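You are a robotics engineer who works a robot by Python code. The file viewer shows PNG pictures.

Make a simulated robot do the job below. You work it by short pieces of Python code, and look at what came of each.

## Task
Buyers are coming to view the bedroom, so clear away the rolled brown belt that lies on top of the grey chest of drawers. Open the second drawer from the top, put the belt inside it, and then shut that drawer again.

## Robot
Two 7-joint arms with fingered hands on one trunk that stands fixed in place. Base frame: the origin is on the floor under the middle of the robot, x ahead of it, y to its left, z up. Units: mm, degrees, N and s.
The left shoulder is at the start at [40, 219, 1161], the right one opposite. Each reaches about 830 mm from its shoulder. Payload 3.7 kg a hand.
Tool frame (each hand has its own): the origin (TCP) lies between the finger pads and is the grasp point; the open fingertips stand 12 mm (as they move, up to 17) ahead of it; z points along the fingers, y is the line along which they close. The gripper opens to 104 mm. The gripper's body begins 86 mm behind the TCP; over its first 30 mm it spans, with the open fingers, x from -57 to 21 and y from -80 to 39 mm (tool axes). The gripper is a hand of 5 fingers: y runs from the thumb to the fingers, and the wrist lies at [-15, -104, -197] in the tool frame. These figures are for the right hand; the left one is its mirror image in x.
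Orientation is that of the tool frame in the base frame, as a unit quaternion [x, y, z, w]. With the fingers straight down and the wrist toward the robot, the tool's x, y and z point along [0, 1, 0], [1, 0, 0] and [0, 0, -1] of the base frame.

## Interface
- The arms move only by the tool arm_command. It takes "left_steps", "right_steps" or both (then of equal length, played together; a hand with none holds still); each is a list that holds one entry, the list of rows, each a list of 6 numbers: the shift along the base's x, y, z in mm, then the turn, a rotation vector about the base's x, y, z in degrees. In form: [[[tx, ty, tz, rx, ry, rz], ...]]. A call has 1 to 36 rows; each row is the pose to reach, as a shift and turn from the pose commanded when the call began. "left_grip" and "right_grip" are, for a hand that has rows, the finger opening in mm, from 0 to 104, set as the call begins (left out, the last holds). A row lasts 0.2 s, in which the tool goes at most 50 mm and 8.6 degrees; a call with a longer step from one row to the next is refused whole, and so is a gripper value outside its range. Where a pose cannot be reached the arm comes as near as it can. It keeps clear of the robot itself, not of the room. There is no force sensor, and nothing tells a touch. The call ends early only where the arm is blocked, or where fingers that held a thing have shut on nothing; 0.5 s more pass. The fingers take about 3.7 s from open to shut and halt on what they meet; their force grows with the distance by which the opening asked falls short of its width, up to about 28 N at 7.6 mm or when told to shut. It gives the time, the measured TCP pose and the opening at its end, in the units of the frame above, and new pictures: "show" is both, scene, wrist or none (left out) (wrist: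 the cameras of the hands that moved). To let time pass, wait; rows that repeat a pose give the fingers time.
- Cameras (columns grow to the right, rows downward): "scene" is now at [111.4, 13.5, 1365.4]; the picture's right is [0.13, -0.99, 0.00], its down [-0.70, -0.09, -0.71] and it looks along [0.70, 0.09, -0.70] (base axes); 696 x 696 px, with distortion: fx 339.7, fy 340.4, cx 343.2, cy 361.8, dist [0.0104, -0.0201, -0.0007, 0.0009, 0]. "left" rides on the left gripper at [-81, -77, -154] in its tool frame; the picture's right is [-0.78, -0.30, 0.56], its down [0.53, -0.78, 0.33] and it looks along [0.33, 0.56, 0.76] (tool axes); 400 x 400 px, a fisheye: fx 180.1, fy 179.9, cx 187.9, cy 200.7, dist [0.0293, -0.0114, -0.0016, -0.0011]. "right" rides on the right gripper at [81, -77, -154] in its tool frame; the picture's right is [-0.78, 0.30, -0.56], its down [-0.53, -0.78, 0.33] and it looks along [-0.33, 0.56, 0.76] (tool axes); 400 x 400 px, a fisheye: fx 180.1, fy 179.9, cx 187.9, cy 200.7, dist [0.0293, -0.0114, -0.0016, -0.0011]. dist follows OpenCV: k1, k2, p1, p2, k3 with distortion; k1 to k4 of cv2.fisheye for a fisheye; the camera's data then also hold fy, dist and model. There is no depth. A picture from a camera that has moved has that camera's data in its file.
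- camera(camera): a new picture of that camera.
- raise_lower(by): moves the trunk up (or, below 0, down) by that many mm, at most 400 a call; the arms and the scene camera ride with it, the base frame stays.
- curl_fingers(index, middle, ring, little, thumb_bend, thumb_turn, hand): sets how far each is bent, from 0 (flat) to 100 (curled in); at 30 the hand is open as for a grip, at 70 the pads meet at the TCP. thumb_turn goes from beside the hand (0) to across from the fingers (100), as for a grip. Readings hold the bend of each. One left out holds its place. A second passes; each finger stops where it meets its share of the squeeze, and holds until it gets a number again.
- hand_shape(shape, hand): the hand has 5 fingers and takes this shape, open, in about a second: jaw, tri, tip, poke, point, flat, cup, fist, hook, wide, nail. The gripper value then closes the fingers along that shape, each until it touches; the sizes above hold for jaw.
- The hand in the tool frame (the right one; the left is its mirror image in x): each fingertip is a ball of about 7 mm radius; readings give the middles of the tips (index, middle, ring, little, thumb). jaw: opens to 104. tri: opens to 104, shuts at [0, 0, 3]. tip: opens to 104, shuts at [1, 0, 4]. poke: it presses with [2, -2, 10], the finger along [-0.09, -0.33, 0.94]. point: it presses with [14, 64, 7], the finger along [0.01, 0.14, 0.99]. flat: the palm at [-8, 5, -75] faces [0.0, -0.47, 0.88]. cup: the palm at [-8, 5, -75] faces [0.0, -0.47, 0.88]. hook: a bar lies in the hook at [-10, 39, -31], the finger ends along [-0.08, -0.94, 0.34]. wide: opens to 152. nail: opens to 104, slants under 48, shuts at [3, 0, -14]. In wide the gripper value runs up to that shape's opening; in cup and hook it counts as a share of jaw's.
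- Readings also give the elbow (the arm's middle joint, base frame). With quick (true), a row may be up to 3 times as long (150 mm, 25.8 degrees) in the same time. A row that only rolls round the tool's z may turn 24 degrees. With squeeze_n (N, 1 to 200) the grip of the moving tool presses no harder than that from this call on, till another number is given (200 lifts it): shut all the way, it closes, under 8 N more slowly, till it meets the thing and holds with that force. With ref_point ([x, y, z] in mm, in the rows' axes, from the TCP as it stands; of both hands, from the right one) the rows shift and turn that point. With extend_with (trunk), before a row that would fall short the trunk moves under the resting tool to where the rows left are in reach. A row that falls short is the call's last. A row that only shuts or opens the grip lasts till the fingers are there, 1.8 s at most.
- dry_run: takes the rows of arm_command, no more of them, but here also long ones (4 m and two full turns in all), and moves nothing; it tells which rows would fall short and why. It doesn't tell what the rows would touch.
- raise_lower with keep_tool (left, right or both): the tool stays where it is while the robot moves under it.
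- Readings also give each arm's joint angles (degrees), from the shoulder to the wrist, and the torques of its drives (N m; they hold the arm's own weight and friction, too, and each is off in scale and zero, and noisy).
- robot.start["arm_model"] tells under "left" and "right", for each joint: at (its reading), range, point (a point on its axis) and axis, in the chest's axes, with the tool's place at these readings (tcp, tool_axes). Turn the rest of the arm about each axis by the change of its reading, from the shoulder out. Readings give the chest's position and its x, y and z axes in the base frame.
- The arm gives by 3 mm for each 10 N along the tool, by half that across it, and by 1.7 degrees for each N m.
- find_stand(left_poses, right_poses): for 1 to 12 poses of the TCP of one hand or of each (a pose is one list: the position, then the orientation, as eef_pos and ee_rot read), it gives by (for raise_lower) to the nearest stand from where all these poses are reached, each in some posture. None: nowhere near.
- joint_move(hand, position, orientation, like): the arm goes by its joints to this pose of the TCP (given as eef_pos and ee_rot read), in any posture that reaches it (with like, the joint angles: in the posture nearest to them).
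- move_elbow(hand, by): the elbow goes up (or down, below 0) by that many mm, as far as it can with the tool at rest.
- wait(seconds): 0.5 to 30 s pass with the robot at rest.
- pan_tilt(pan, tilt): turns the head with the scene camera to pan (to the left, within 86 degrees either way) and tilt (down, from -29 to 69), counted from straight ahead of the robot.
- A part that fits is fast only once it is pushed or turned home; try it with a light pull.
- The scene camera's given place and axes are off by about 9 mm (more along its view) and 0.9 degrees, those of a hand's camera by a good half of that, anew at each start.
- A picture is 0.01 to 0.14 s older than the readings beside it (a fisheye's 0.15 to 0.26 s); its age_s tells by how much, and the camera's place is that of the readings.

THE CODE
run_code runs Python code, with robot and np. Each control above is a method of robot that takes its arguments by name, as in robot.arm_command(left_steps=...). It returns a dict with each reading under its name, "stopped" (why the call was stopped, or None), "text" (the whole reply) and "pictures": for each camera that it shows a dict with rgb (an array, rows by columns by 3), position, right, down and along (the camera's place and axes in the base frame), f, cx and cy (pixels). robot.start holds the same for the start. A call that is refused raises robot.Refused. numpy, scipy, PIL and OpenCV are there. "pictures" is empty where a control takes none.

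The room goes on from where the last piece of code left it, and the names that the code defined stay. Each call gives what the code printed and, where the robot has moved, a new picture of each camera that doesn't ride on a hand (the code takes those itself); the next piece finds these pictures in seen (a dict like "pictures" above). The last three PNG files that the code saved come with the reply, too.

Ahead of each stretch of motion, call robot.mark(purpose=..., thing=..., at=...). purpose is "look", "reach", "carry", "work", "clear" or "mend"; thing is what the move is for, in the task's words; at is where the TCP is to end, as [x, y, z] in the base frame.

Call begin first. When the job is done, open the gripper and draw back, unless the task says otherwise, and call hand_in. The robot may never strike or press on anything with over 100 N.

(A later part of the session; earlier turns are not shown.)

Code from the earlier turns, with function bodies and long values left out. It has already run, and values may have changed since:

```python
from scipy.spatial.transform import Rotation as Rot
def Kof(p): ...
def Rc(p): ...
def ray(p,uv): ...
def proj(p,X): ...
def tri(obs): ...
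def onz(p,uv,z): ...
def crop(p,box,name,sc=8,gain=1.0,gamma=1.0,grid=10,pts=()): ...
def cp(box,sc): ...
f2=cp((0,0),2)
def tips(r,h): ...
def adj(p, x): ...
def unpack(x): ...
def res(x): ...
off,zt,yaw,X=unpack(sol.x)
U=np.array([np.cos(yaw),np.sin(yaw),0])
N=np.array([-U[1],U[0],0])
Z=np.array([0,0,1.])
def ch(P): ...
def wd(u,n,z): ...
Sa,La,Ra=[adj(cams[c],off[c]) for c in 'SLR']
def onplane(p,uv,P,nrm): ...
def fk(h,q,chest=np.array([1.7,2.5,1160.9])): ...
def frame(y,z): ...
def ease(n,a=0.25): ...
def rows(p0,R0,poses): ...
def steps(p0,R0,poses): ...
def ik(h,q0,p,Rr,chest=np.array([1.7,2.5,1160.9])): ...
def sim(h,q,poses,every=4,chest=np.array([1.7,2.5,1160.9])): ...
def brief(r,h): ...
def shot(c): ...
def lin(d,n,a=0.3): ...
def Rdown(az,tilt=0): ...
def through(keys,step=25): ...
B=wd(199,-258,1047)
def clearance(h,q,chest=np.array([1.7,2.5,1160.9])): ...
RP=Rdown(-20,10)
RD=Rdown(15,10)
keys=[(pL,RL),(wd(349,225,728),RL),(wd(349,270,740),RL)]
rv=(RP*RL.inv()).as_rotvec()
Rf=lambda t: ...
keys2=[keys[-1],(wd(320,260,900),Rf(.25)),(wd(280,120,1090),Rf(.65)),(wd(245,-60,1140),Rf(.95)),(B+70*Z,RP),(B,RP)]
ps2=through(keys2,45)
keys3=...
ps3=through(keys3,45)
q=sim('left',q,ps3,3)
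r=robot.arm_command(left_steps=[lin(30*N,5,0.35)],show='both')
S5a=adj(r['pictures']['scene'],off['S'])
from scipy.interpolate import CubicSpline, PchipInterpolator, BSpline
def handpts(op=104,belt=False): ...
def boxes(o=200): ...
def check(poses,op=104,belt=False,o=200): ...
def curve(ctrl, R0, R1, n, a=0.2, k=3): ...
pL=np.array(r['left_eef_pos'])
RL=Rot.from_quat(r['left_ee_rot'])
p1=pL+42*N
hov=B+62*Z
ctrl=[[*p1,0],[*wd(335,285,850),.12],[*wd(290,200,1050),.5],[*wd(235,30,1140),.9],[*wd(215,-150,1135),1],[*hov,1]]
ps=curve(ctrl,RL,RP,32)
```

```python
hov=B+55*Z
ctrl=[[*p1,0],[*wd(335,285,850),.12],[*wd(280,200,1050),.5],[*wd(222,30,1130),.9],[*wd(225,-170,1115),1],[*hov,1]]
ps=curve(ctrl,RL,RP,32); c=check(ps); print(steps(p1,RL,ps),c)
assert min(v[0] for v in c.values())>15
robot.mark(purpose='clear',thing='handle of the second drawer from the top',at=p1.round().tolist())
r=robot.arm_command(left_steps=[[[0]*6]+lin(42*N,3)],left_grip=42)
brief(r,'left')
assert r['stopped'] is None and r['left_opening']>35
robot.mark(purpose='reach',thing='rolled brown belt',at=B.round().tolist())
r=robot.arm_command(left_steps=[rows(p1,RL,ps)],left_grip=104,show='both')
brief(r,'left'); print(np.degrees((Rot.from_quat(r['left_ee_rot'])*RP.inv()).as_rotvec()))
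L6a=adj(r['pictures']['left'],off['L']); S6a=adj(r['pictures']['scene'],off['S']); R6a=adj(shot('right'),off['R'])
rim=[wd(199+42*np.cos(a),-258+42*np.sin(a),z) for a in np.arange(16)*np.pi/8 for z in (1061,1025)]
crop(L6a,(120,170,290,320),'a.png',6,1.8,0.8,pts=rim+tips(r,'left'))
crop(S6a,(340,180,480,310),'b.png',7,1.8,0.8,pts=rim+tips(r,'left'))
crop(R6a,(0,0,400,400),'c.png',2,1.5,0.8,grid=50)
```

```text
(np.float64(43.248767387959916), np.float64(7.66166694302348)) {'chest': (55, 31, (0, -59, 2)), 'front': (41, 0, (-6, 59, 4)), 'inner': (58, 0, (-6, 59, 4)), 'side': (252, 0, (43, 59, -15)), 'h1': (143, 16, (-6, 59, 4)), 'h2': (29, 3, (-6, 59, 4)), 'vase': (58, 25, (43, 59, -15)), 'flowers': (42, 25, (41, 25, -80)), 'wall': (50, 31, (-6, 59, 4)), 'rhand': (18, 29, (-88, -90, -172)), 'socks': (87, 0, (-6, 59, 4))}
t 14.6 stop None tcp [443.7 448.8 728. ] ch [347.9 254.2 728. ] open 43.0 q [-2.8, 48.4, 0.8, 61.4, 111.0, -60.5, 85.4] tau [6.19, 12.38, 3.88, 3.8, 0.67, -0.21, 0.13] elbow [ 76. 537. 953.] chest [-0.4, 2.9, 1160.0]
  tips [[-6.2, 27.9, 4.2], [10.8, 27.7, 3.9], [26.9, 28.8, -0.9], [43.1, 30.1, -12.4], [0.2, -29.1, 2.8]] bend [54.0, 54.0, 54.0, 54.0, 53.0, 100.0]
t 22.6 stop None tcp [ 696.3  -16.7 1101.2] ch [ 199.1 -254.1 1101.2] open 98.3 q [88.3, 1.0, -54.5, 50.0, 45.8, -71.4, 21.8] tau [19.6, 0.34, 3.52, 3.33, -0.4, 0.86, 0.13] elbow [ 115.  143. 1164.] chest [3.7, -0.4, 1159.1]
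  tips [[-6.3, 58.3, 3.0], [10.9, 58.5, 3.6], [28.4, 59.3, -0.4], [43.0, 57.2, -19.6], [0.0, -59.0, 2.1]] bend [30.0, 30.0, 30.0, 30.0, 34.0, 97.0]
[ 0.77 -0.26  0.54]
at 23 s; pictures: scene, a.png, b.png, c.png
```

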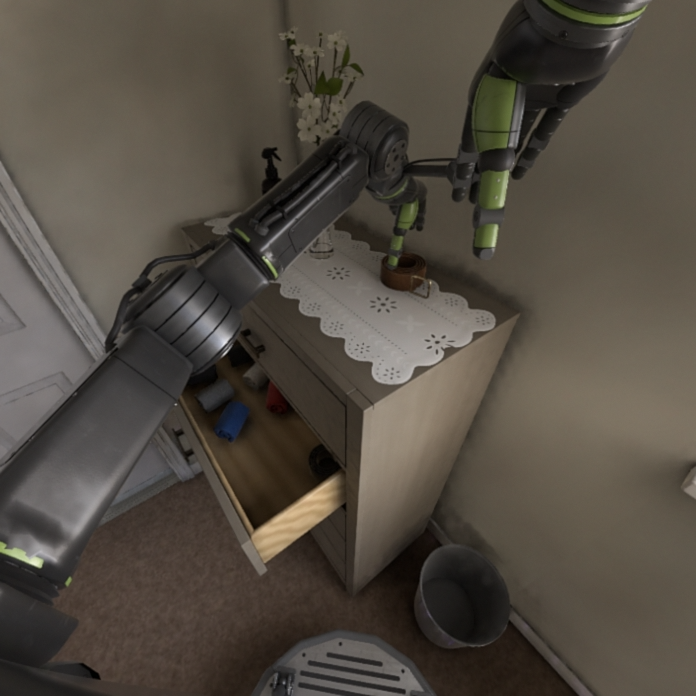

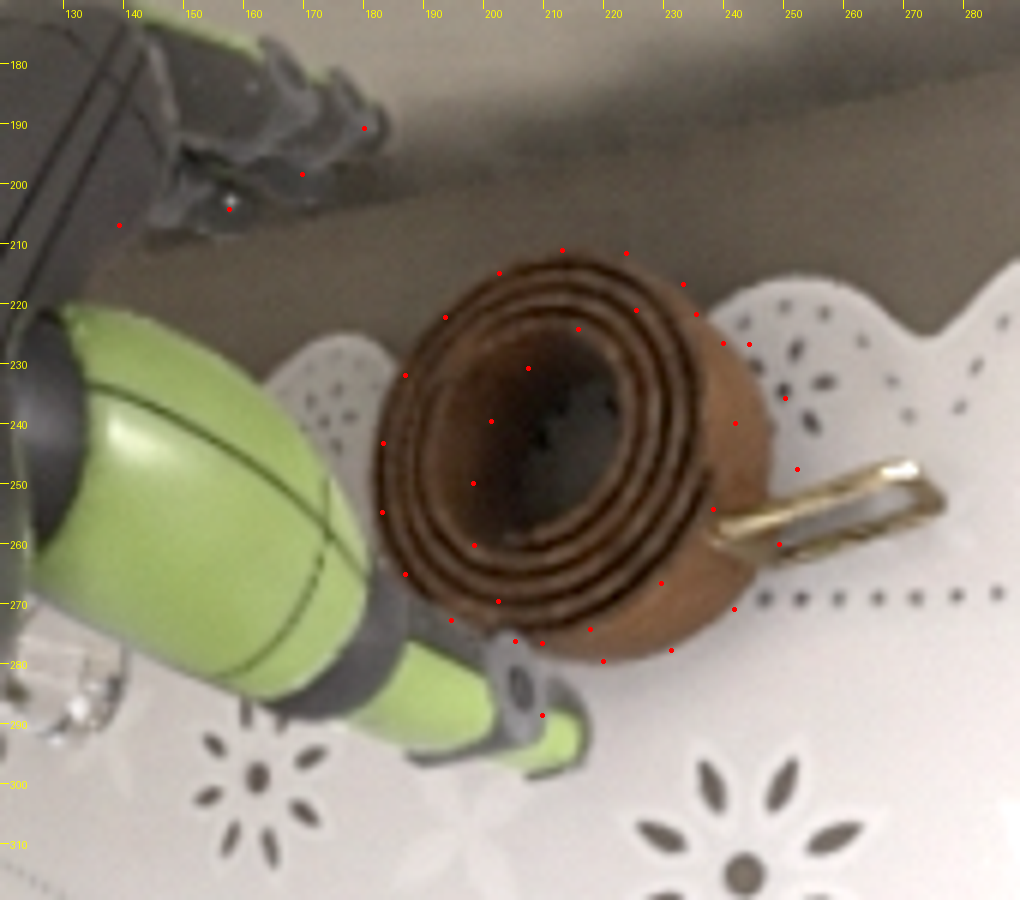

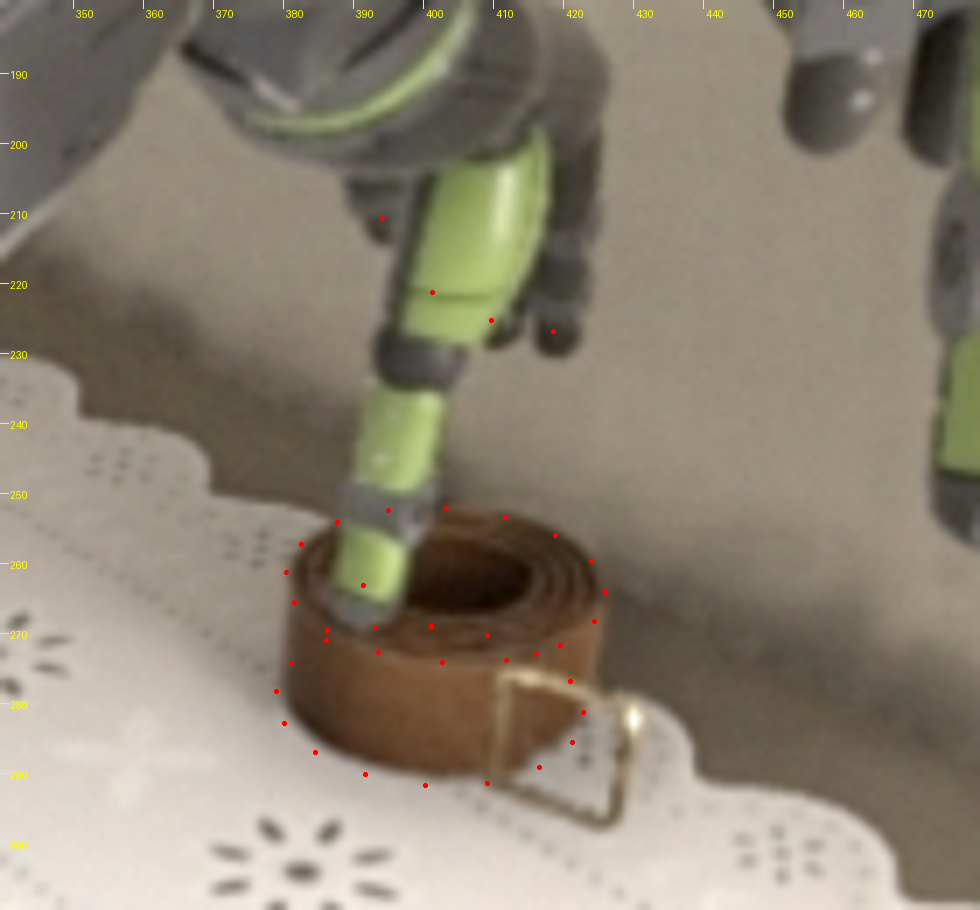

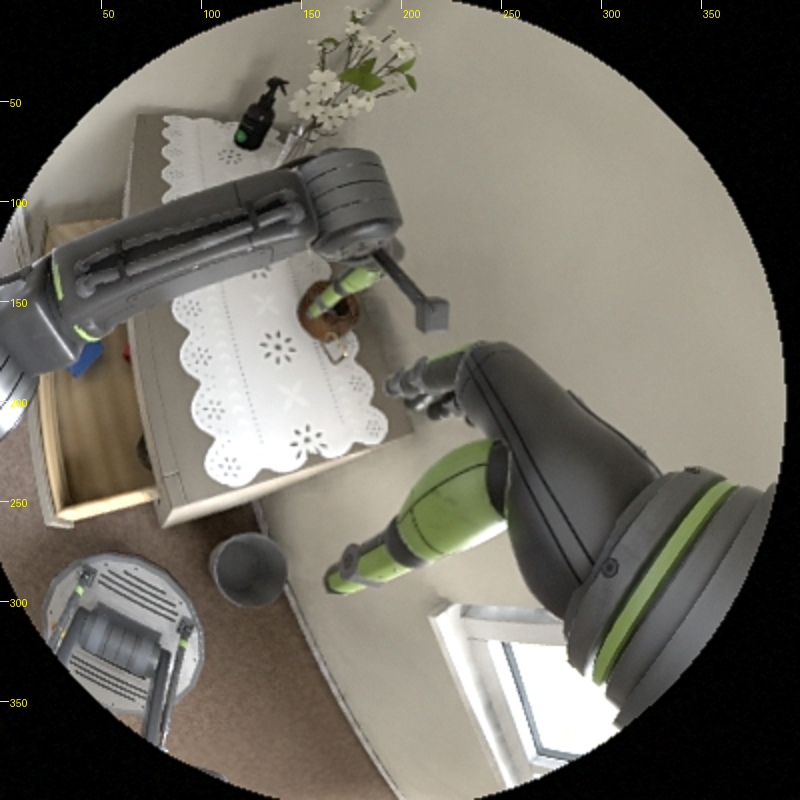

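```python
pL=np.array(r['left_eef_pos']); RLm=Rot.from_quat(r['left_ee_rot'])
RG=Rdown(-20,5); G=wd(199,-258.5,1047.5)
ps=curve([[*pL,0],[*(G+35*Z),.8],[*G,1]],RLm,RG,6,0.35)
print(check(ps)); t=robot.dry_run(left_steps=[rows(pL,RLm,ps)])['text']; print(t); assert t.startswith('every')
robot.mark(purpose='reach',thing='rolled brown belt',at=G.round().tolist())
r=robot.arm_command(left_steps=[rows(pL,RLm,ps)],show='both')
brief(r,'left'); print([ch(t).round(1) for t in tips(r,'left')])
L7a=adj(r['pictures']['left'],off['L']); S7a=adj(r['pictures']['scene'],off['S'])
rim=[wd(201+40*np.cos(a),-258+40*np.sin(a),z) for a in np.arange(16)*np.pi/8 for z in (1062,1027)]
crop(L7a,(110,150,280,310),'a.png',6,1.8,0.8,pts=rim+tips(r,'left'))
crop(S7a,(340,190,480,320),'b.png',7,1.8,0.8,pts=tips(r,'left'))
```

```text
{'chest': (5, 5, (0, -59, 2)), 'front': (442, 5, (0, -59, 2)), 'inner': (439, 5, (0, -59, 2)), 'side': (337, 5, (0, -59, 2)), 'h1': (255, 5, (0, -59, 2)), 'h2': (511, 5, (0, -59, 2)), 'vase': (100, 0, (43, 50, -40)), 'flowers': (72, 0, (41, 25, -80)), 'wall': (49, 4, (-6, 59, 4)), 'rhand': (20, 0, (-88, -90, -172)), 'socks': (399, 5, (0, -59, 2))}
every row is in reach
left fingertips at the last pose, as now bent (base frame): [[752.0, -47.0, 1049.0], [759.0, -31.0, 1049.0], [765.0, -15.0, 1052.0], [766.0, 0.0, 1071.0], [645.0, -2.0, 1040.0]]
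t 24.1 stop None tcp [ 701.1  -21.8 1048.3] ch [ 198.9 -261.1 1048.3] open 98.4 q [87.5, -0.7, -60.5, 42.7, 52.2, -67.3, 19.5] tau [19.01, 0.49, 3.3, 3.54, -0.4, 0.67, 0.21] elbow [ 113.  136. 1157.] chest [3.8, -0.5, 1159.0]
  tips [[-6.8, 58.8, 3.0], [10.9, 58.5, 3.6], [28.4, 59.3, -0.4], [43.0, 57.2, -19.6], [0.0, -59.0, 2.1]] bend [30.0, 30.0, 30.0, 30.0, 34.0, 97.0]
[array([ 217.6, -317.2, 1050.8]), array([ 233.6, -309.5, 1050.1]), array([ 249.6, -302.5, 1054.1]), array([ 261.3, -292.8, 1072.9]), array([ 174.1, -208. , 1040.8])]
at 24 s; pictures: scene, a.png, b.png
```

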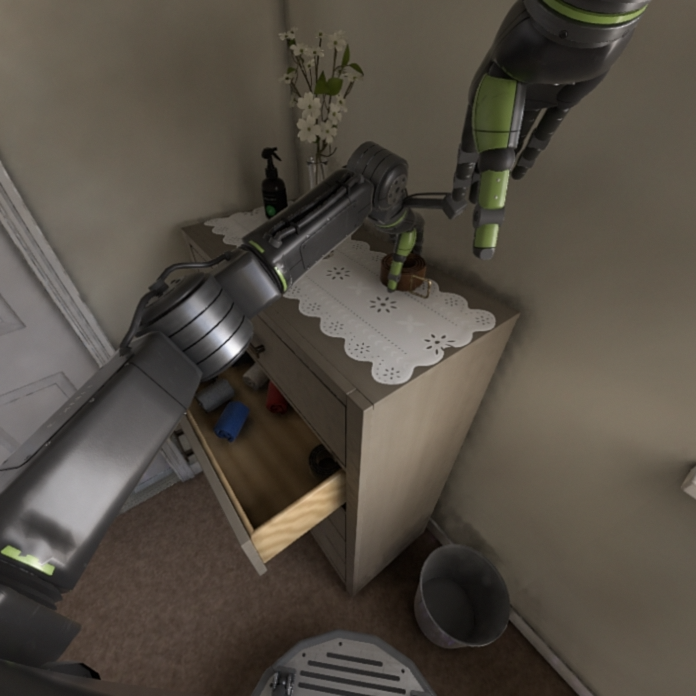

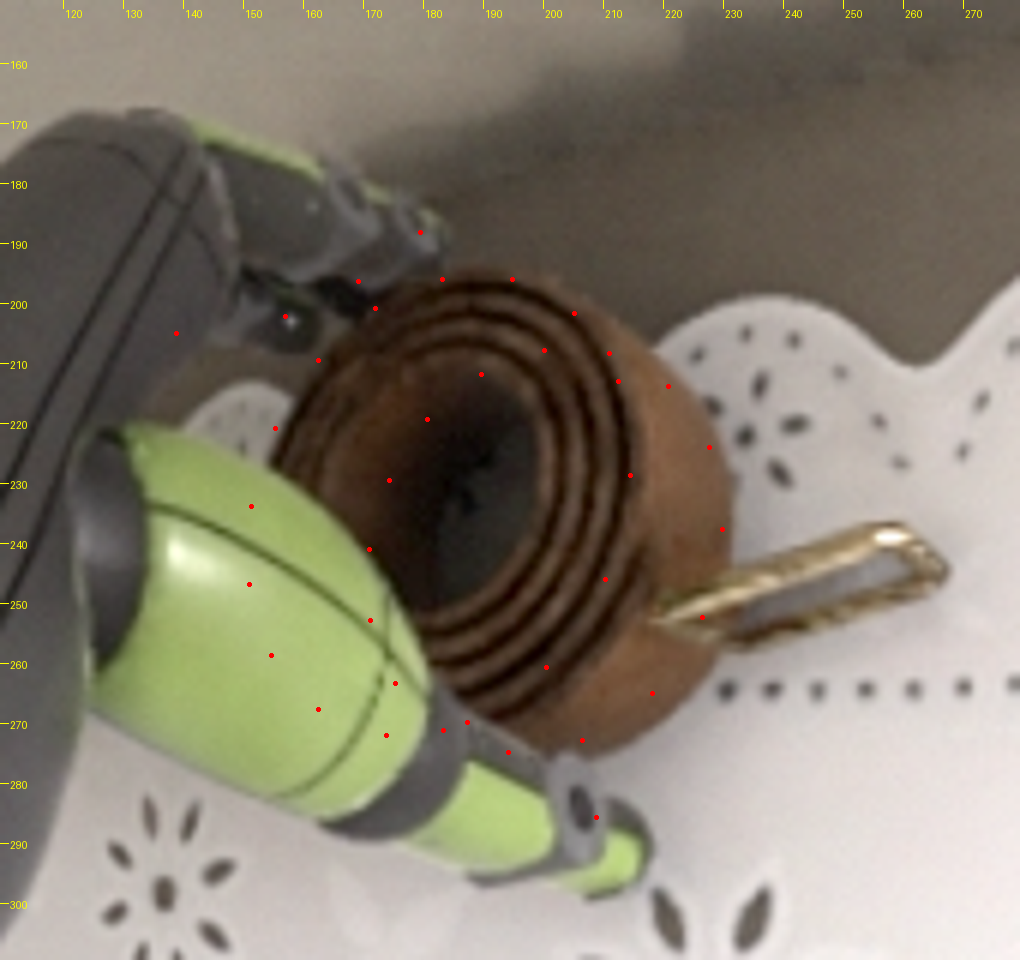

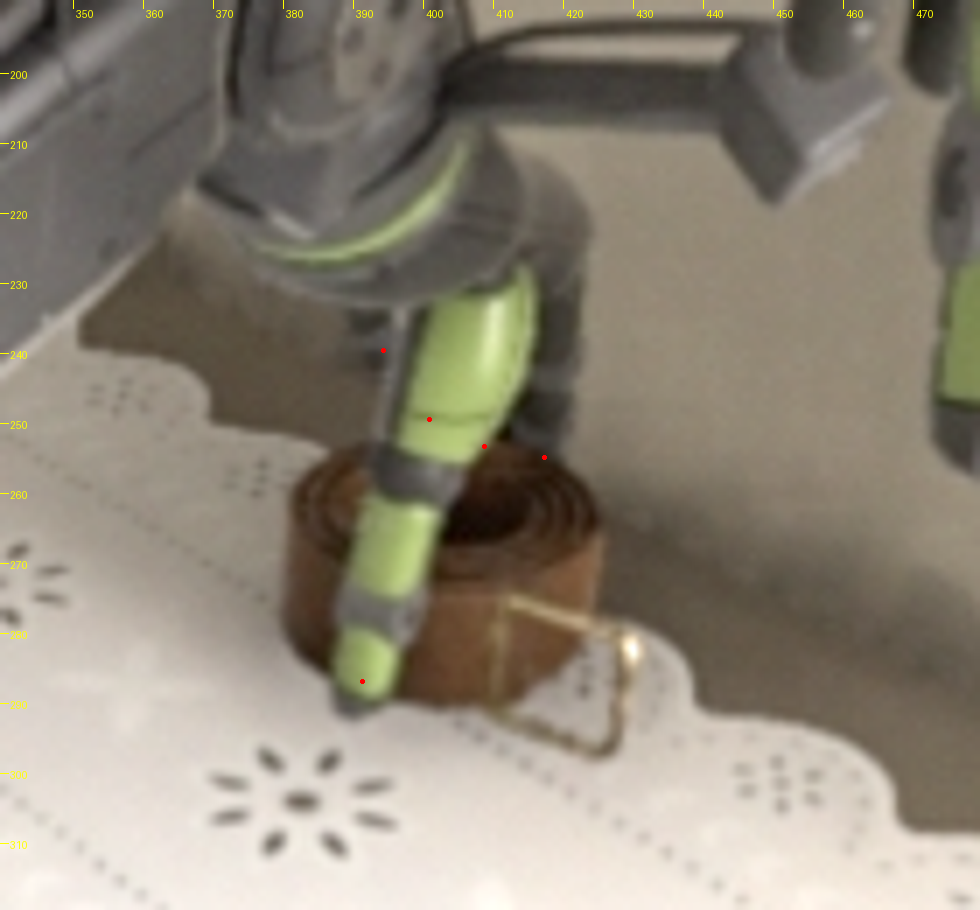

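```python
robot.mark(purpose='reach',thing='rolled brown belt',at=G.round().tolist())
r=robot.arm_command(left_steps=[[[0]*6]],left_grip=0,squeeze_n=15,show='both')
brief(r,'left'); print([ch(t).round(1) for t in tips(r,'left')]); r_pick=r
L8a=adj(r['pictures']['left'],off['L']); S8a=adj(r['pictures']['scene'],off['S'])
crop(L8a,(110,150,280,310),'a.png',6,1.8,0.8,pts=rim+tips(r,'left'))
crop(S8a,(340,190,480,320),'b.png',7,1.8,0.8,pts=tips(r,'left'))
pL=np.array(r['left_eef_pos']); RLm=Rot.from_quat(r['left_ee_rot'])
RD=Rdown(12,5); D=wd(205,88,690)
ctrl=[[*pL,0],[*(pL+55*Z),0],[*wd(222,-150,1108),0],[*wd(222,30,1108),.35],[*wd(208,100,1075),.8],[*wd(205,88,930),1],[*wd(205,88,735),1]]
ps=curve(ctrl,RLm,RD,26,0.2); print(steps(pL,RLm,ps))
print(check(ps[6:]+[(D,RD)],80,True))
for p,_ in ps[::2]: print(ch(p).round(0),end=' ')
print(robot.dry_run(left_steps=[rows(pL,RLm,ps+[(D,RD)])])['text'])
sim('left',r['left_joint angles'],ps+[(D,RD)],4)
```

```text
t 25.6 stop None tcp [ 700.   -21.7 1048.2] ch [ 198.2 -260.2 1048.2] open 77.3 q [87.5, -0.6, -60.4, 42.6, 52.3, -67.4, 19.5] tau [20.13, -0.12, 3.07, 3.09, -0.36, 0.84, 0.17] elbow [ 113.  136. 1157.] chest [3.6, -0.5, 1159.0]
  tips [[-5.9, 55.8, 2.3], [11.1, 51.9, 4.7], [26.7, 48.6, -0.3], [42.9, 49.0, -15.1], [-0.2, -44.3, 2.4]] bend [33.0, 36.0, 39.0, 39.0, 48.0, 99.0]
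[array([ 216.6, -313.2, 1050.9]), array([ 230.4, -302.6, 1048.1]), array([ 242.9, -292.6, 1052.7]), array([ 257.3, -284.8, 1067.5]), array([ 179.3, -220.6, 1041.8])]
(np.float64(36.408730628785754), np.float64(3.999624465706021))
{'chest': (45, 8, (-6, 47, 4)), 'front': (9, 20, (15, -77, -161)), 'inner': (4, 20, (15, -50, -125)), 'side': (44, 20, (-88, -90, -172)), 'h1': (59, 12, (-6, 47, 4)), 'h2': (94, 20, (43, 44, -40)), 'vase': (68, 0, (43, 47, -15)), 'flowers': (51, 0, (41, 25, -80)), 'wall': (187, 0, (-6, 47, 4)), 'rhand': (34, 0, (-88, -90, -172)), 'socks': (50, 20, (43, 47, -15))}
[ 198. -260. 1052.] [ 200. -252. 1078.] [ 208. -204. 1103.] [ 217. -133. 1107.] [ 221.  -63. 1107.] [ 220.    4. 1103.] [ 215.   60. 1088.] [ 209.   87. 1037.] [207.  90. 968.] [206.  89. 895.] [205.  88. 823.] [205.  88. 766.] [205.  88. 738.] every row is in reach
left fingertips at the last pose, as now bent (base frame): [[515.0, 236.0, 691.0], [508.0, 252.0, 690.0], [501.0, 267.0, 693.0], [497.0, 282.0, 708.0], [417.0, 221.0, 682.0]]
3 [ 90.   3. -59.  49.  54. -73.  20.] 0.0 elbow [ 127.  153. 1174.] wrist [ 165. -117. 1281.]
7 [ 84.  28. -55.  87.  57. -87.  33.] 0.0 elbow [ 198.  267. 1143.] wrist [ 174.   16. 1295.]
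11 [ 78.  47. -49. 113.  60. -96.  47.] 0.0 elbow [ 217.  377. 1128.] wrist [ 153.  138. 1286.]
15 [ 64.  57. -53. 129.  48. -95.  66.] 0.0 elbow [ 204.  438. 1092.] wrist [ 120.  175. 1190.]
19 [ 47.  56. -64. 125.  24. -82.  76.] 0.0 elbow [ 183.  453. 1037.] wrist [ 112.  168. 1046.]
23 [ 37.  51. -70. 112.  10. -70.  82.] 0.0 elbow [162. 449. 996.] wrist [111. 166. 936.]
26 [ 33.  47. -72. 103.   3. -63.  85.] 0.0 elbow [148. 441. 973.] wrist [111. 166. 877.]
at 26 s; pictures: scene, a.png, b.png
```

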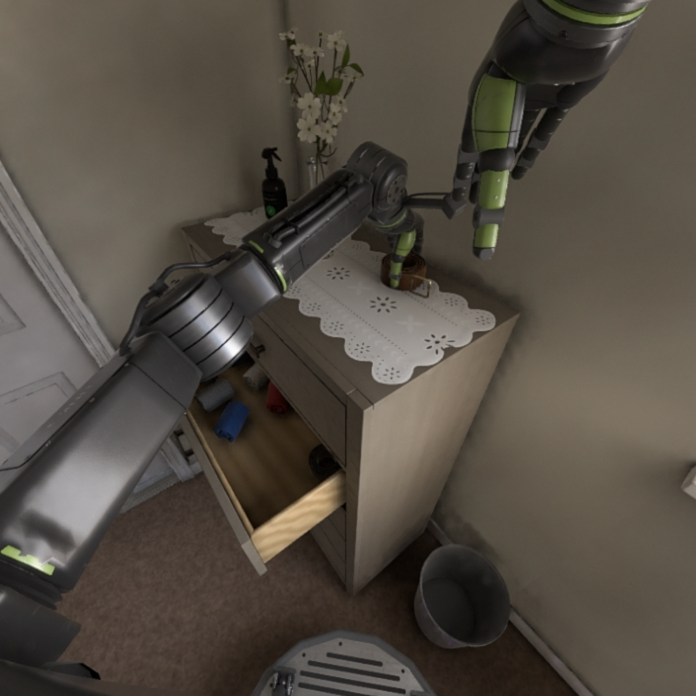

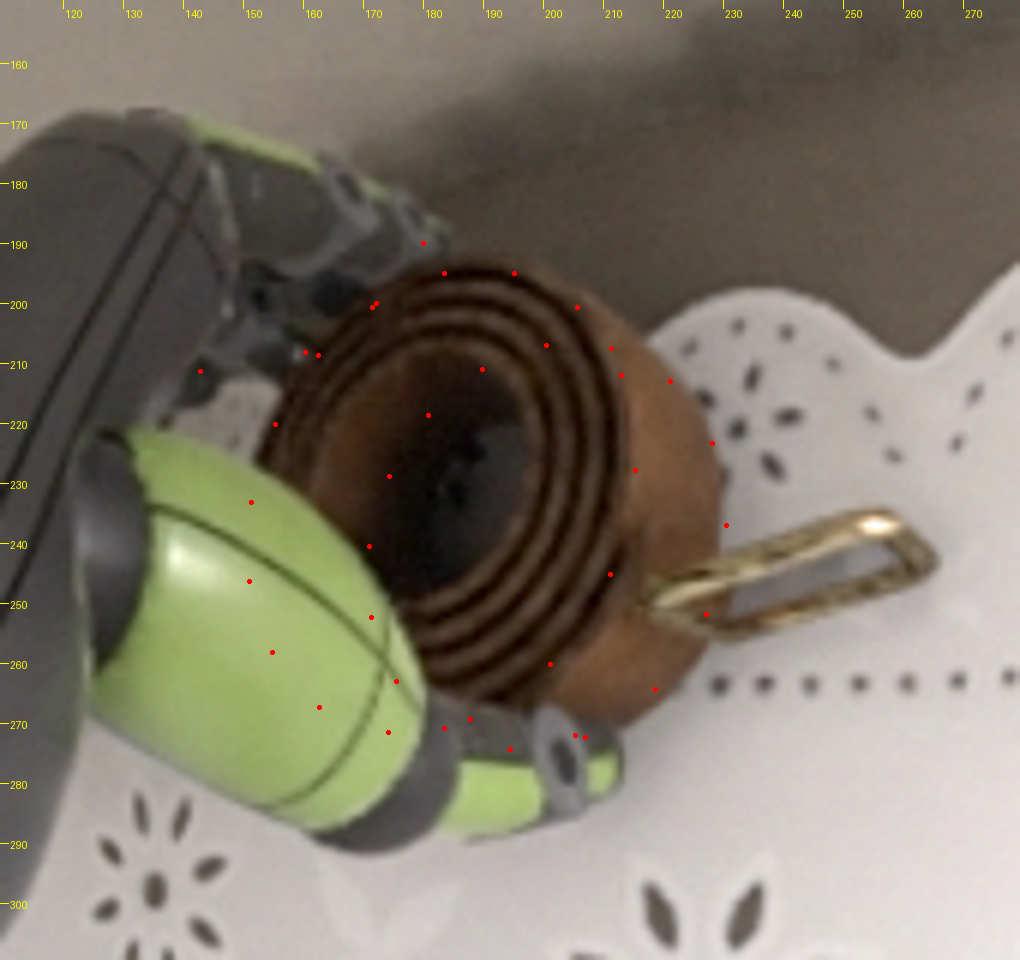

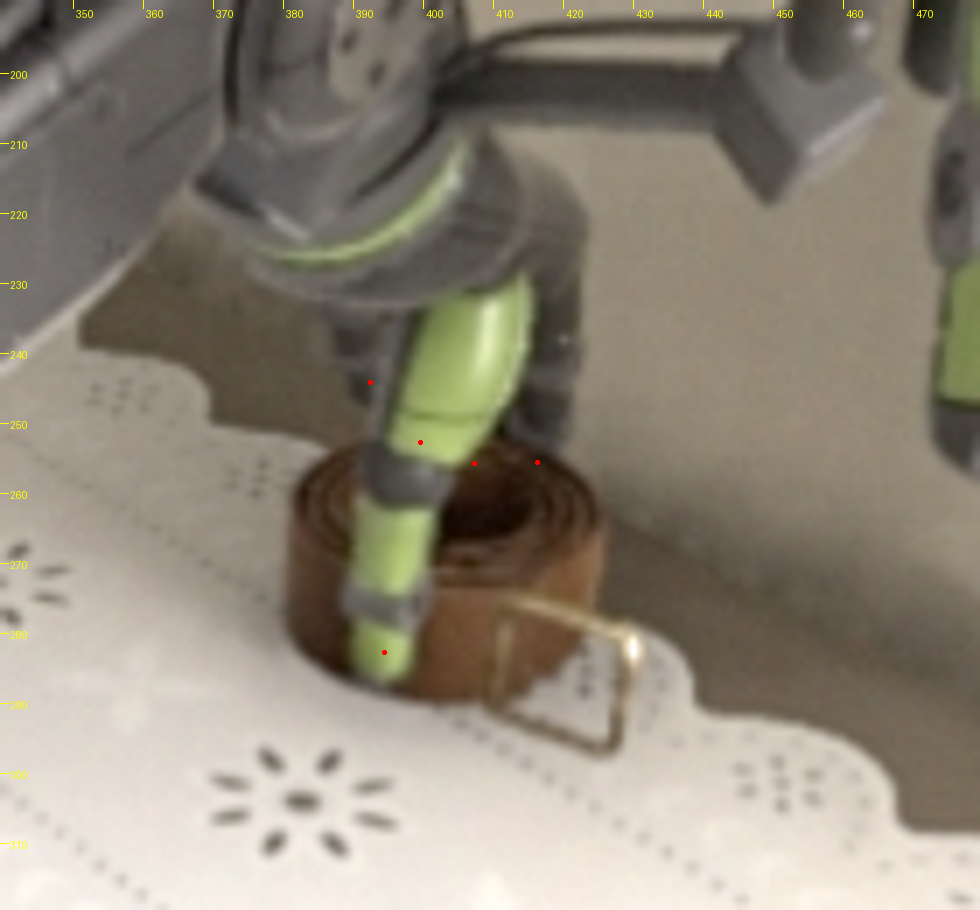

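```python
for az,n in [(15,78),(20,80),(25,85),(30,90)]:
    c=check([(wd(205,n,z),Rdown(az,5)) for z in (900,800,740,685)],100,True); print(az,n,{k:c[k][0] for k in('chest','front','inner','side','socks','h1')})
up=pL+45*Z+12*N+3*U
robot.mark(purpose='carry',thing='rolled brown belt',at=wd(205,82,690).round().tolist())
ps=curve([[*pL,0],[*(pL+30*Z),0],[*up,0]],RLm,RLm,5,0.35)
r=robot.arm_command(left_steps=[rows(pL,RLm,ps)],show='both')
brief(r,'left')
L9a=adj(r['pictures']['left'],off['L']); S9a=adj(r['pictures']['scene'],off['S'])
crop(L9a,(110,150,280,310),'a.png',6,1.8,0.8)
crop(S9a,(330,170,470,310),'b.png',7,1.8,0.8)
```

```text
15 78 {'chest': 29, 'front': 17, 'inner': 11, 'side': 39, 'socks': 42, 'h1': 43}
20 80 {'chest': 19, 'front': 21, 'inner': 13, 'side': 40, 'socks': 44, 'h1': 43}
25 85 {'chest': 13, 'front': 23, 'inner': 13, 'side': 41, 'socks': 45, 'h1': 47}
30 90 {'chest': 7, 'front': 25, 'inner': 9, 'side': 42, 'socks': 47, 'h1': 53}
t 27.2 stop None tcp [ 694.4  -12.8 1092.6] ch [ 200.5 -250.  1092.6] open 80.2 q [91.1, 0.7, -58.3, 44.3, 53.6, -72.2, 18.8] tau [20.45, 0.71, 3.9, 3.75, -0.45, 0.92, 0.24] elbow [ 115.  143. 1176.] chest [4.1, -0.7, 1159.0]
  tips [[-5.9, 57.0, 2.9], [11.0, 51.3, 4.1], [26.7, 48.6, -0.3], [42.9, 49.0, -15.1], [-0.5, -45.2, 3.1]] bend [31.0, 36.0, 39.0, 39.0, 46.0, 99.0]
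at 27 s; pictures: scene, a.png, b.png
```

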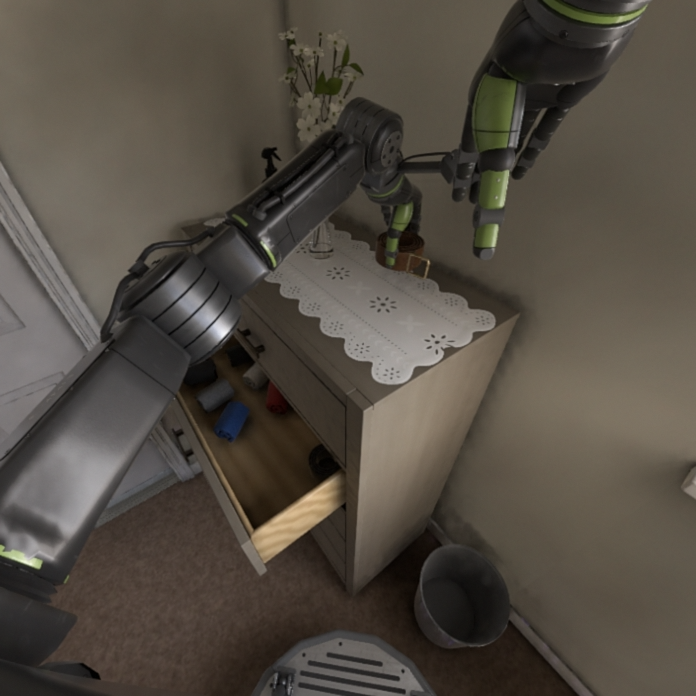

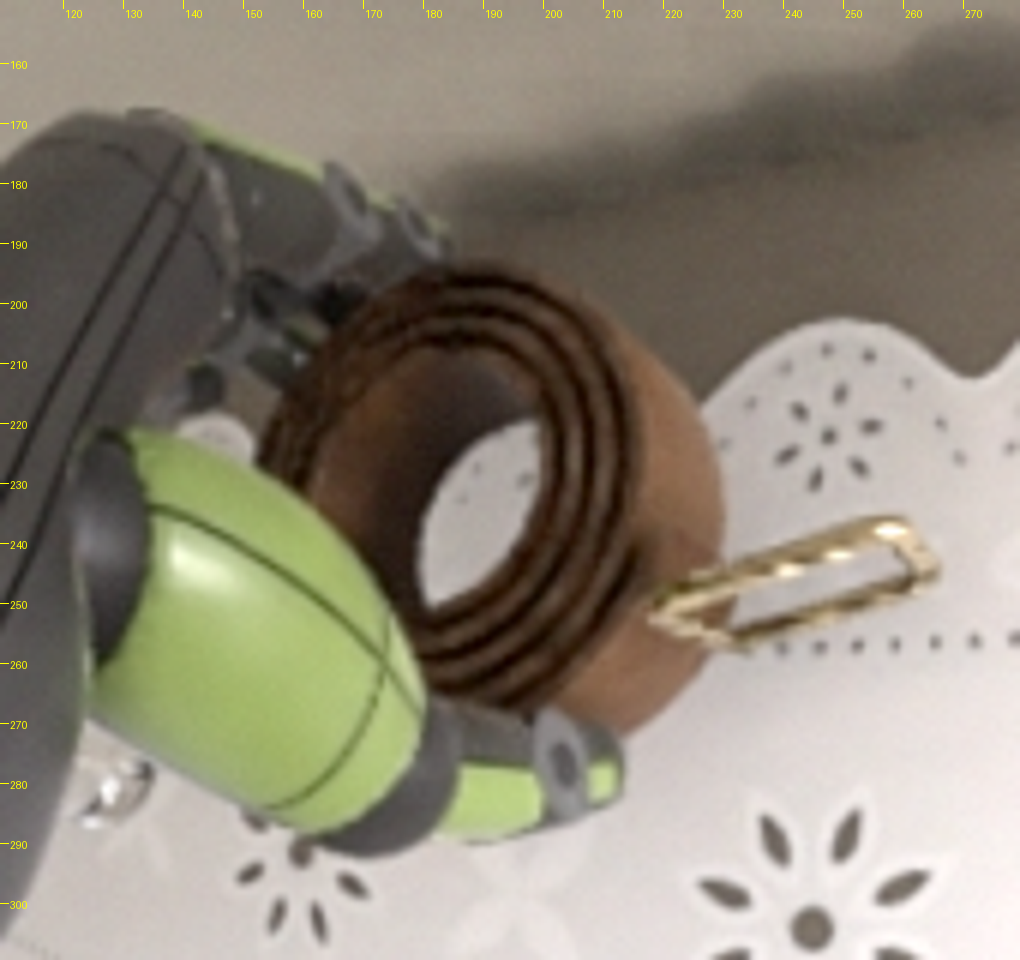

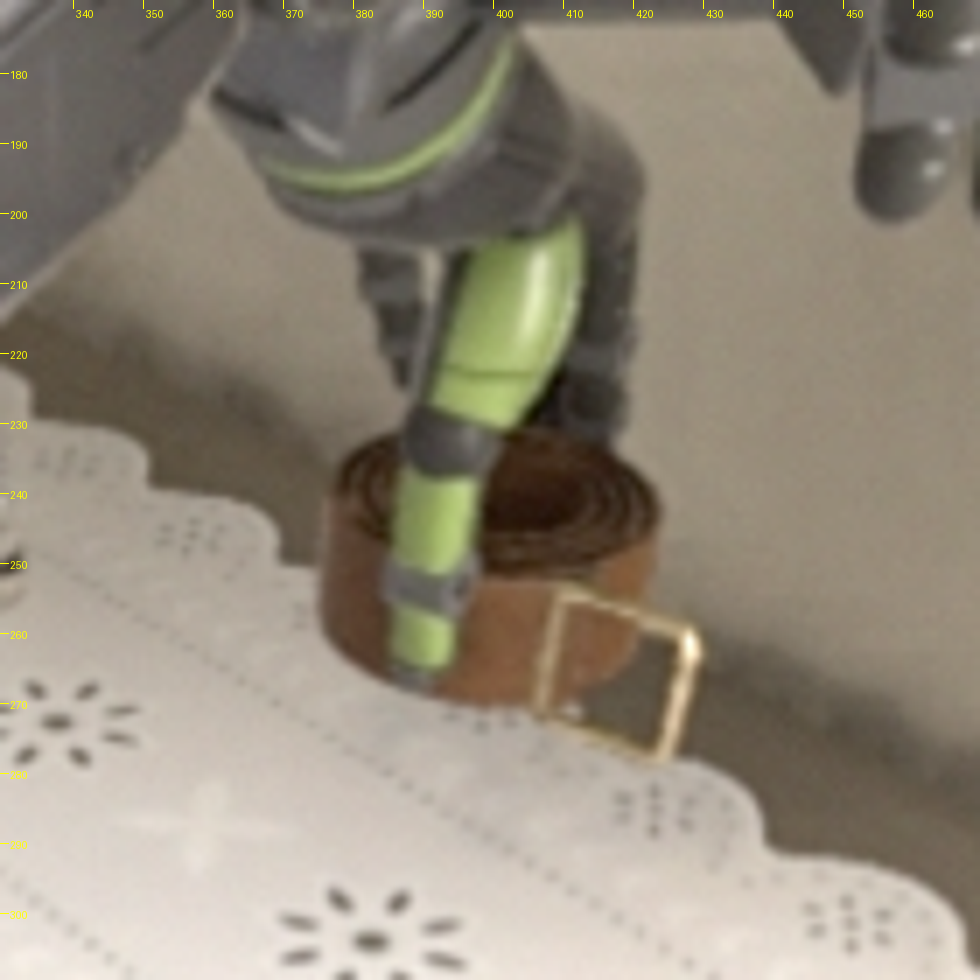

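```python
pL=np.array(r['left_eef_pos']); RLm=Rot.from_quat(r['left_ee_rot'])
RD=Rdown(18,5)
ctrl=[[*pL,0],[*wd(222,-150,1104),0],[*wd(222,30,1108),.35],[*wd(210,98,1075),.8],[*wd(208,82,930),1],[*wd(208,80,745),1]]
ps=curve(ctrl,RLm,RD,24,0.22); c=check(ps,80,True); print(steps(pL,RLm,ps),c)
t=robot.dry_run(left_steps=[rows(pL,RLm,ps)])['text']; print(t); assert t.startswith('every') and min(v[0] for v in c.values())>15
robot.mark(purpose='carry',thing='rolled brown belt',at=wd(208,80,690).round().tolist())
r=robot.arm_command(left_steps=[rows(pL,RLm,ps)],show='both')
brief(r,'left'); print(np.degrees((Rot.from_quat(r['left_ee_rot'])*RD.inv()).as_rotvec())); r_ab=r
L10a=adj(r['pictures']['left'],off['L']); S10a=adj(r['pictures']['scene'],off['S']); R10a=adj(shot('right'),off['R'])
crop(L10a,(0,0,400,400),'a.png',3,2.2,0.8,grid=20)
crop(S10a,(110,310,390,580),'b.png',4,2.2,0.8,grid=20)
crop(R10a,(0,90,120,290),'c.png',5,2.2,0.8)
```

```text
(np.float64(38.275838057785755), np.float64(4.648068274721825)) {'chest': (24, 23, (-88, -90, -172)), 'front': (46, 23, (20, -15, -110)), 'inner': (40, 20, (20, -17, 4)), 'side': (67, 20, (-64, -45, 4)), 'h1': (52, 16, (-6, 47, 4)), 'h2': (101, 23, (43, 47, -15)), 'vase': (70, 5, (43, 47, -15)), 'flowers': (52, 4, (20, -15, -110)), 'wall': (72, 0, (-6, 47, 4)), 'rhand': (26, 1, (-88, -90, -172)), 'socks': (61, 23, (28, 47, 0))}
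every row is in reach
left fingertips at the last pose, as now bent (base frame): [[523.0, 241.0, 747.0], [512.0, 255.0, 745.0], [504.0, 269.0, 749.0], [498.0, 284.0, 764.0], [424.0, 215.0, 738.0]]
t 33.1 stop None tcp [467.8 227.7 742.3] ch [209.2  80.4 742.3] open 80.2 q [39.3, 48.3, -71.9, 110.2, 9.9, -75.5, 86.6] tau [11.64, 4.69, 5.42, 4.14, -1.05, 0.03, 0.21] elbow [161. 428. 990.] chest [2.1, 0.8, 1161.1]
  tips [[-4.3, 56.4, 4.2], [11.1, 49.6, 4.1], [26.7, 48.6, -0.3], [42.9, 49.0, -15.1], [0.2, -46.1, 3.4]] bend [31.0, 37.0, 39.0, 39.0, 47.0, 99.0]
[0.2  0.35 0.34]
at 33 s; pictures: scene, a.png, b.png, c.png
```

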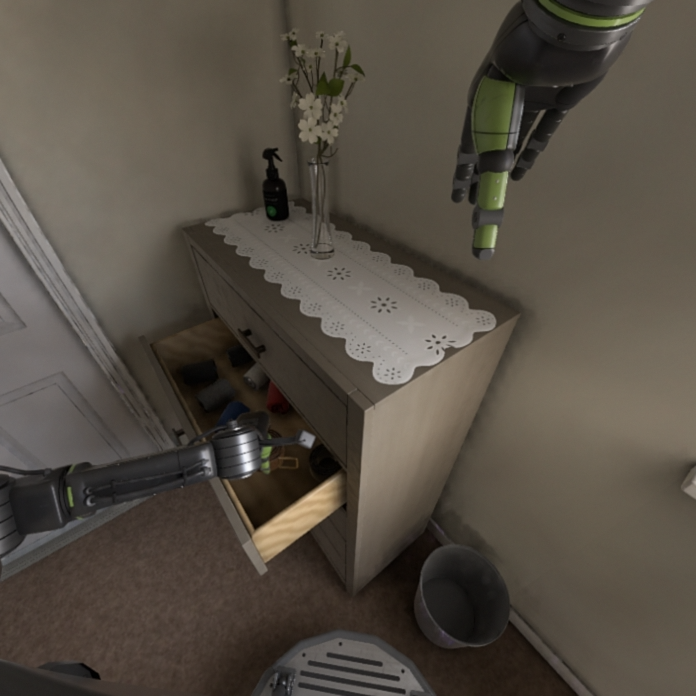

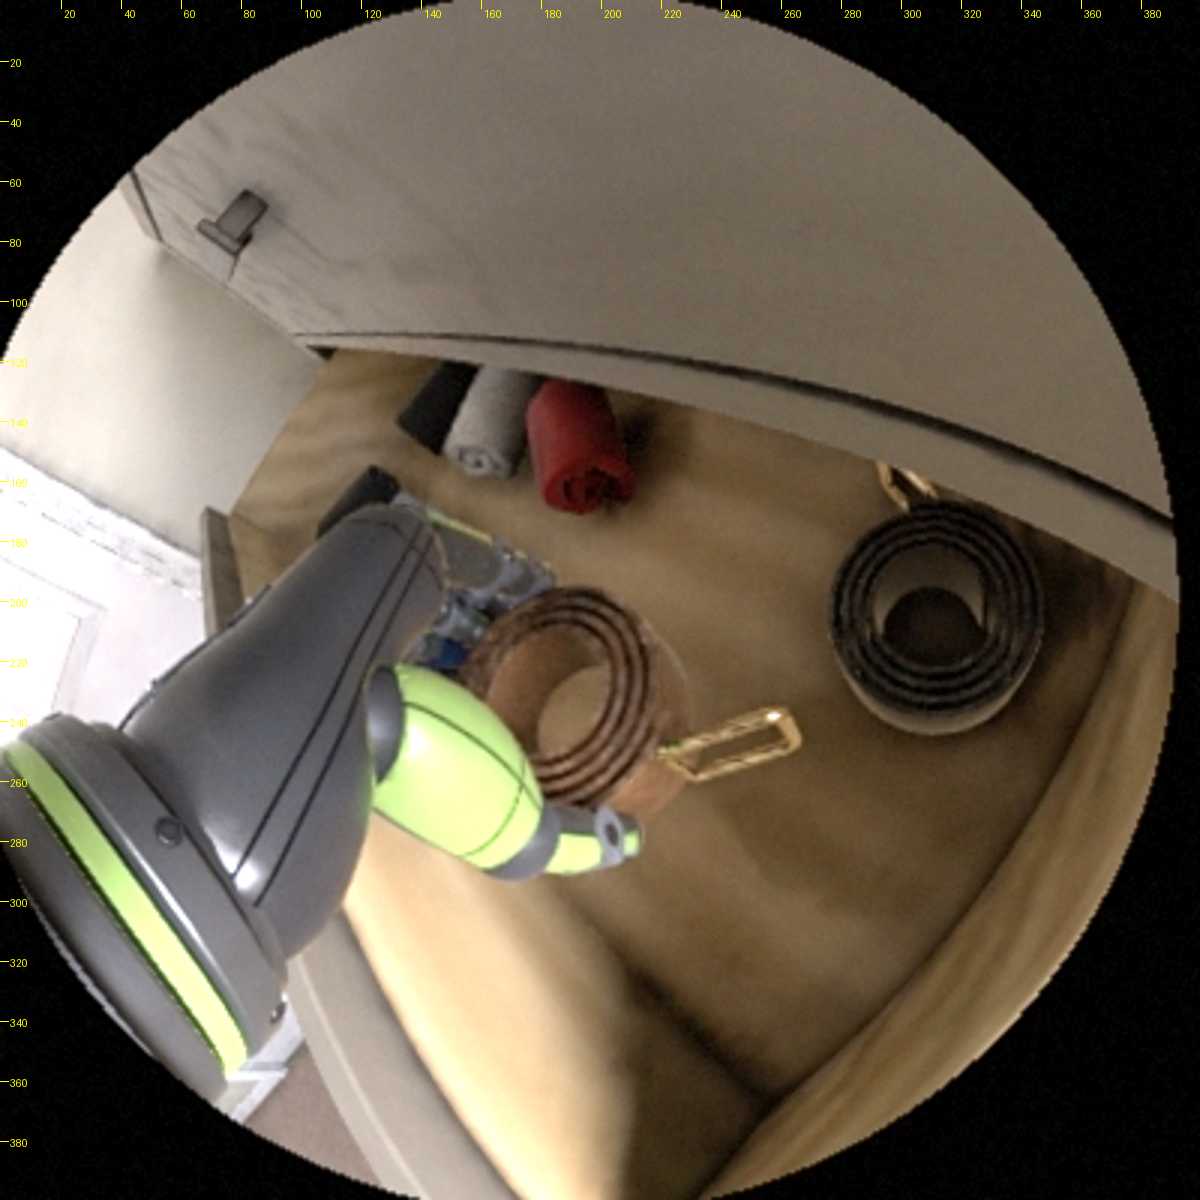

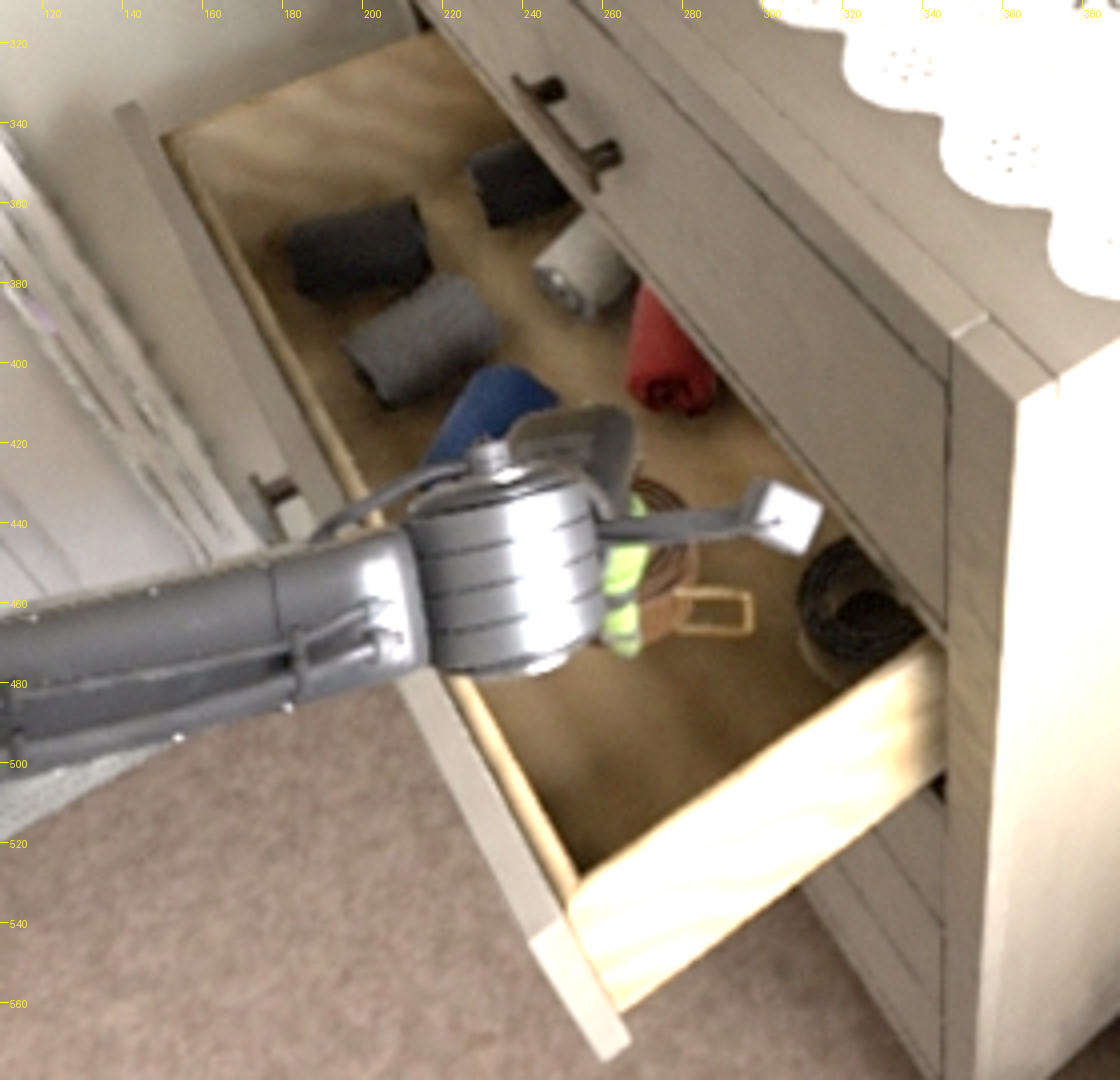

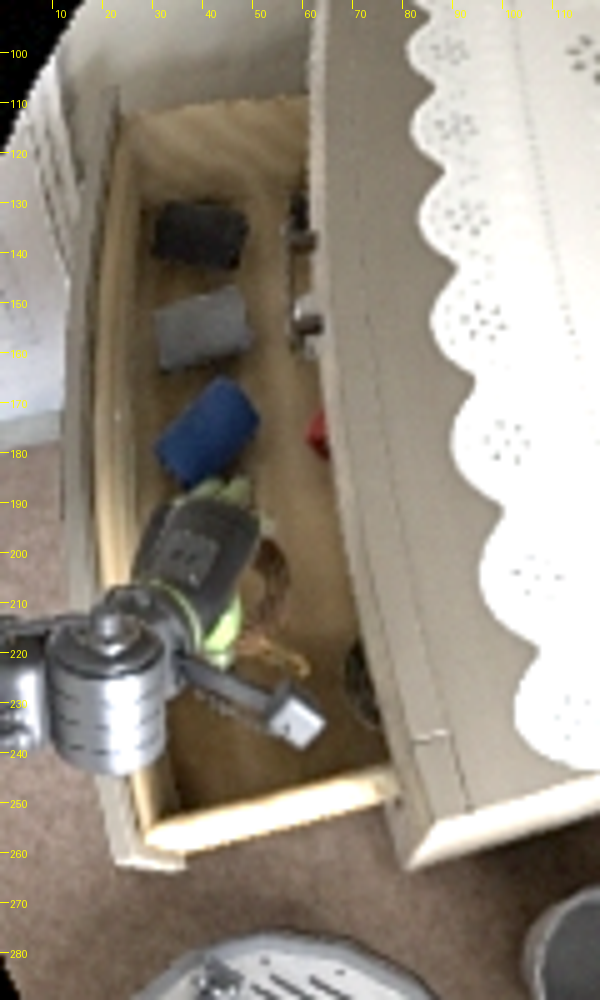

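```python
f3=cp((0,0),3); d2=cp((110,310),4)
for n in (161,165):
    print(n,[ch(onplane(L10a,f3(*xy),wd(0,n,0),N)) for xy in [(775,1102),(700,1035),(630,970)]])
print('inner top edge',[ch(onz(L10a,f3(*xy),784)) for xy in [(345,905),(420,1060),(520,1195)]])
print('front top edge',[ch(onz(L10a,f3(*xy),811)) for xy in [(300,965),(410,1190),(372,1165)]])
for nm,a_,b_ in [('red bottom',d2(668,412),f3(580,513)),('red centre',d2(672,393),f3(588,487)),('grey centre',d2(563,296),f3(478,461)),('black belt top c',d2(862,598),f3(937,608)),('buckle',d2(749,595),f3(777,713)),('far top corner',d2(162,138),f3(228,513))]:
    t=tri([(S10a,a_),(L10a,b_)]); print(nm,ch(t[0]),t[1])
def circ(P):
    P=np.array(P)[:,:2]; A=np.c_[2*P,np.ones(len(P))]; x=np.linalg.lstsq(A,(P**2).sum(1),rcond=None)[0]; return x[:2],np.sqrt(x[2]+x[:2]@x[:2])
for z in (695,700,705,710):
    print(z,'L',circ([ch(onz(L10a,f3(*xy),z)) for xy in [(830,610),(940,501),(1044,605),(930,716),(862,535),(1015,680),(858,685)]]),'S',circ([ch(onz(S10a,d2(*xy),z)) for xy in [(798,600),(812,560),(845,538),(815,645),(850,666),(885,655)]]))
for z in (660,665,670,675): print(z,'side floor',[ch(onz(L10a,f3(*xy),z)) for xy in [(775,1102),(900,975),(1040,780)]],'blk bottom',ch(onz(L10a,f3(925,735),z)))
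print([ch(onz(L10a,f3(928,716),z)) for z in (695,700,705,710)])
crop(L10a,(110,150,280,310),'a.png',6,2.2,0.8)
```

```text
161 [array([ 62.89, 161.  , 676.69]), array([106.37, 161.  , 679.73]), array([146.62, 161.  , 685.4 ])]
165 [array([ 61.68, 165.  , 668.95]), array([106.71, 165.  , 672.1 ]), array([148.39, 165.  , 677.97])]
inner top edge [array([204.74, 181.61, 784.  ]), array([143.99, 183.59, 784.  ]), array([ 93.58, 181.37, 784.  ])]
front top edge [array([179.14, 180.81, 811.  ]), array([107.22, 183.61, 811.  ]), array([118.15, 193.48, 811.  ])]
red bottom [296.73  13.13 716.4 ] [2.4, 2.4]
red centre [323.59  -3.4  697.6 ] [0.0, 0.0]
grey centre [441.83  12.77 695.6 ] [1.2, 1.2]
black belt top c [130.8  -16.28 708.4 ] [2.3, 2.3]
buckle [146.58  43.17 748.4 ] [0.4, 0.4]
far top corner [643.28 182.37 786.6 ] [2.2, 2.2]
695 L (array([135.39, -25.78]), np.float64(42.417525422613885)) S (array([136.02, -19.63]), np.float64(38.56965886604402))
700 L (array([134.38, -23.89]), np.float64(41.35288832898372)) S (array([133.55, -18.2 ]), np.float64(38.33909108733297))
705 L (array([133.45, -22.02]), np.float64(40.30127853649099)) S (array([131.11, -16.64]), np.float64(38.00728430497368))
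710 L (array([132.46, -20.18]), np.float64(39.246118059650364)) S (array([128.62, -15.14]), np.float64(37.72020579713214))
660 side floor [array([ 60.31, 169.59, 660.  ]), array([ 64.17,  94.3 , 660.  ]), array([ 64.69,   3.16, 660.  ])] blk bottom [116.84  13.37 660.  ]
665 side floor [array([ 61.03, 167.05, 665.  ]), array([ 64.88,  93.31, 665.  ]), array([ 65.4 ,   4.15, 665.  ])] blk bottom [116.49  14.15 665.  ]
670 side floor [array([ 61.82, 164.44, 670.  ]), array([ 65.59,  92.32, 670.  ]), array([ 66.1 ,   5.14, 670.  ])] blk bottom [115.99  14.92 670.  ]
675 side floor [array([ 62.67, 161.89, 675.  ]), array([ 66.23,  91.41, 675.  ]), array([ 66.8 ,   6.13, 675.  ])] blk bottom [115.56  15.63 675.  ]
[array([116.63,  12.59, 695.  ]), array([116.06,  13.44, 700.  ]), array([115.57,  14.36, 705.  ]), array([115.07,  15.27, 710.  ])]
at 33 s; pictures: a.png
```

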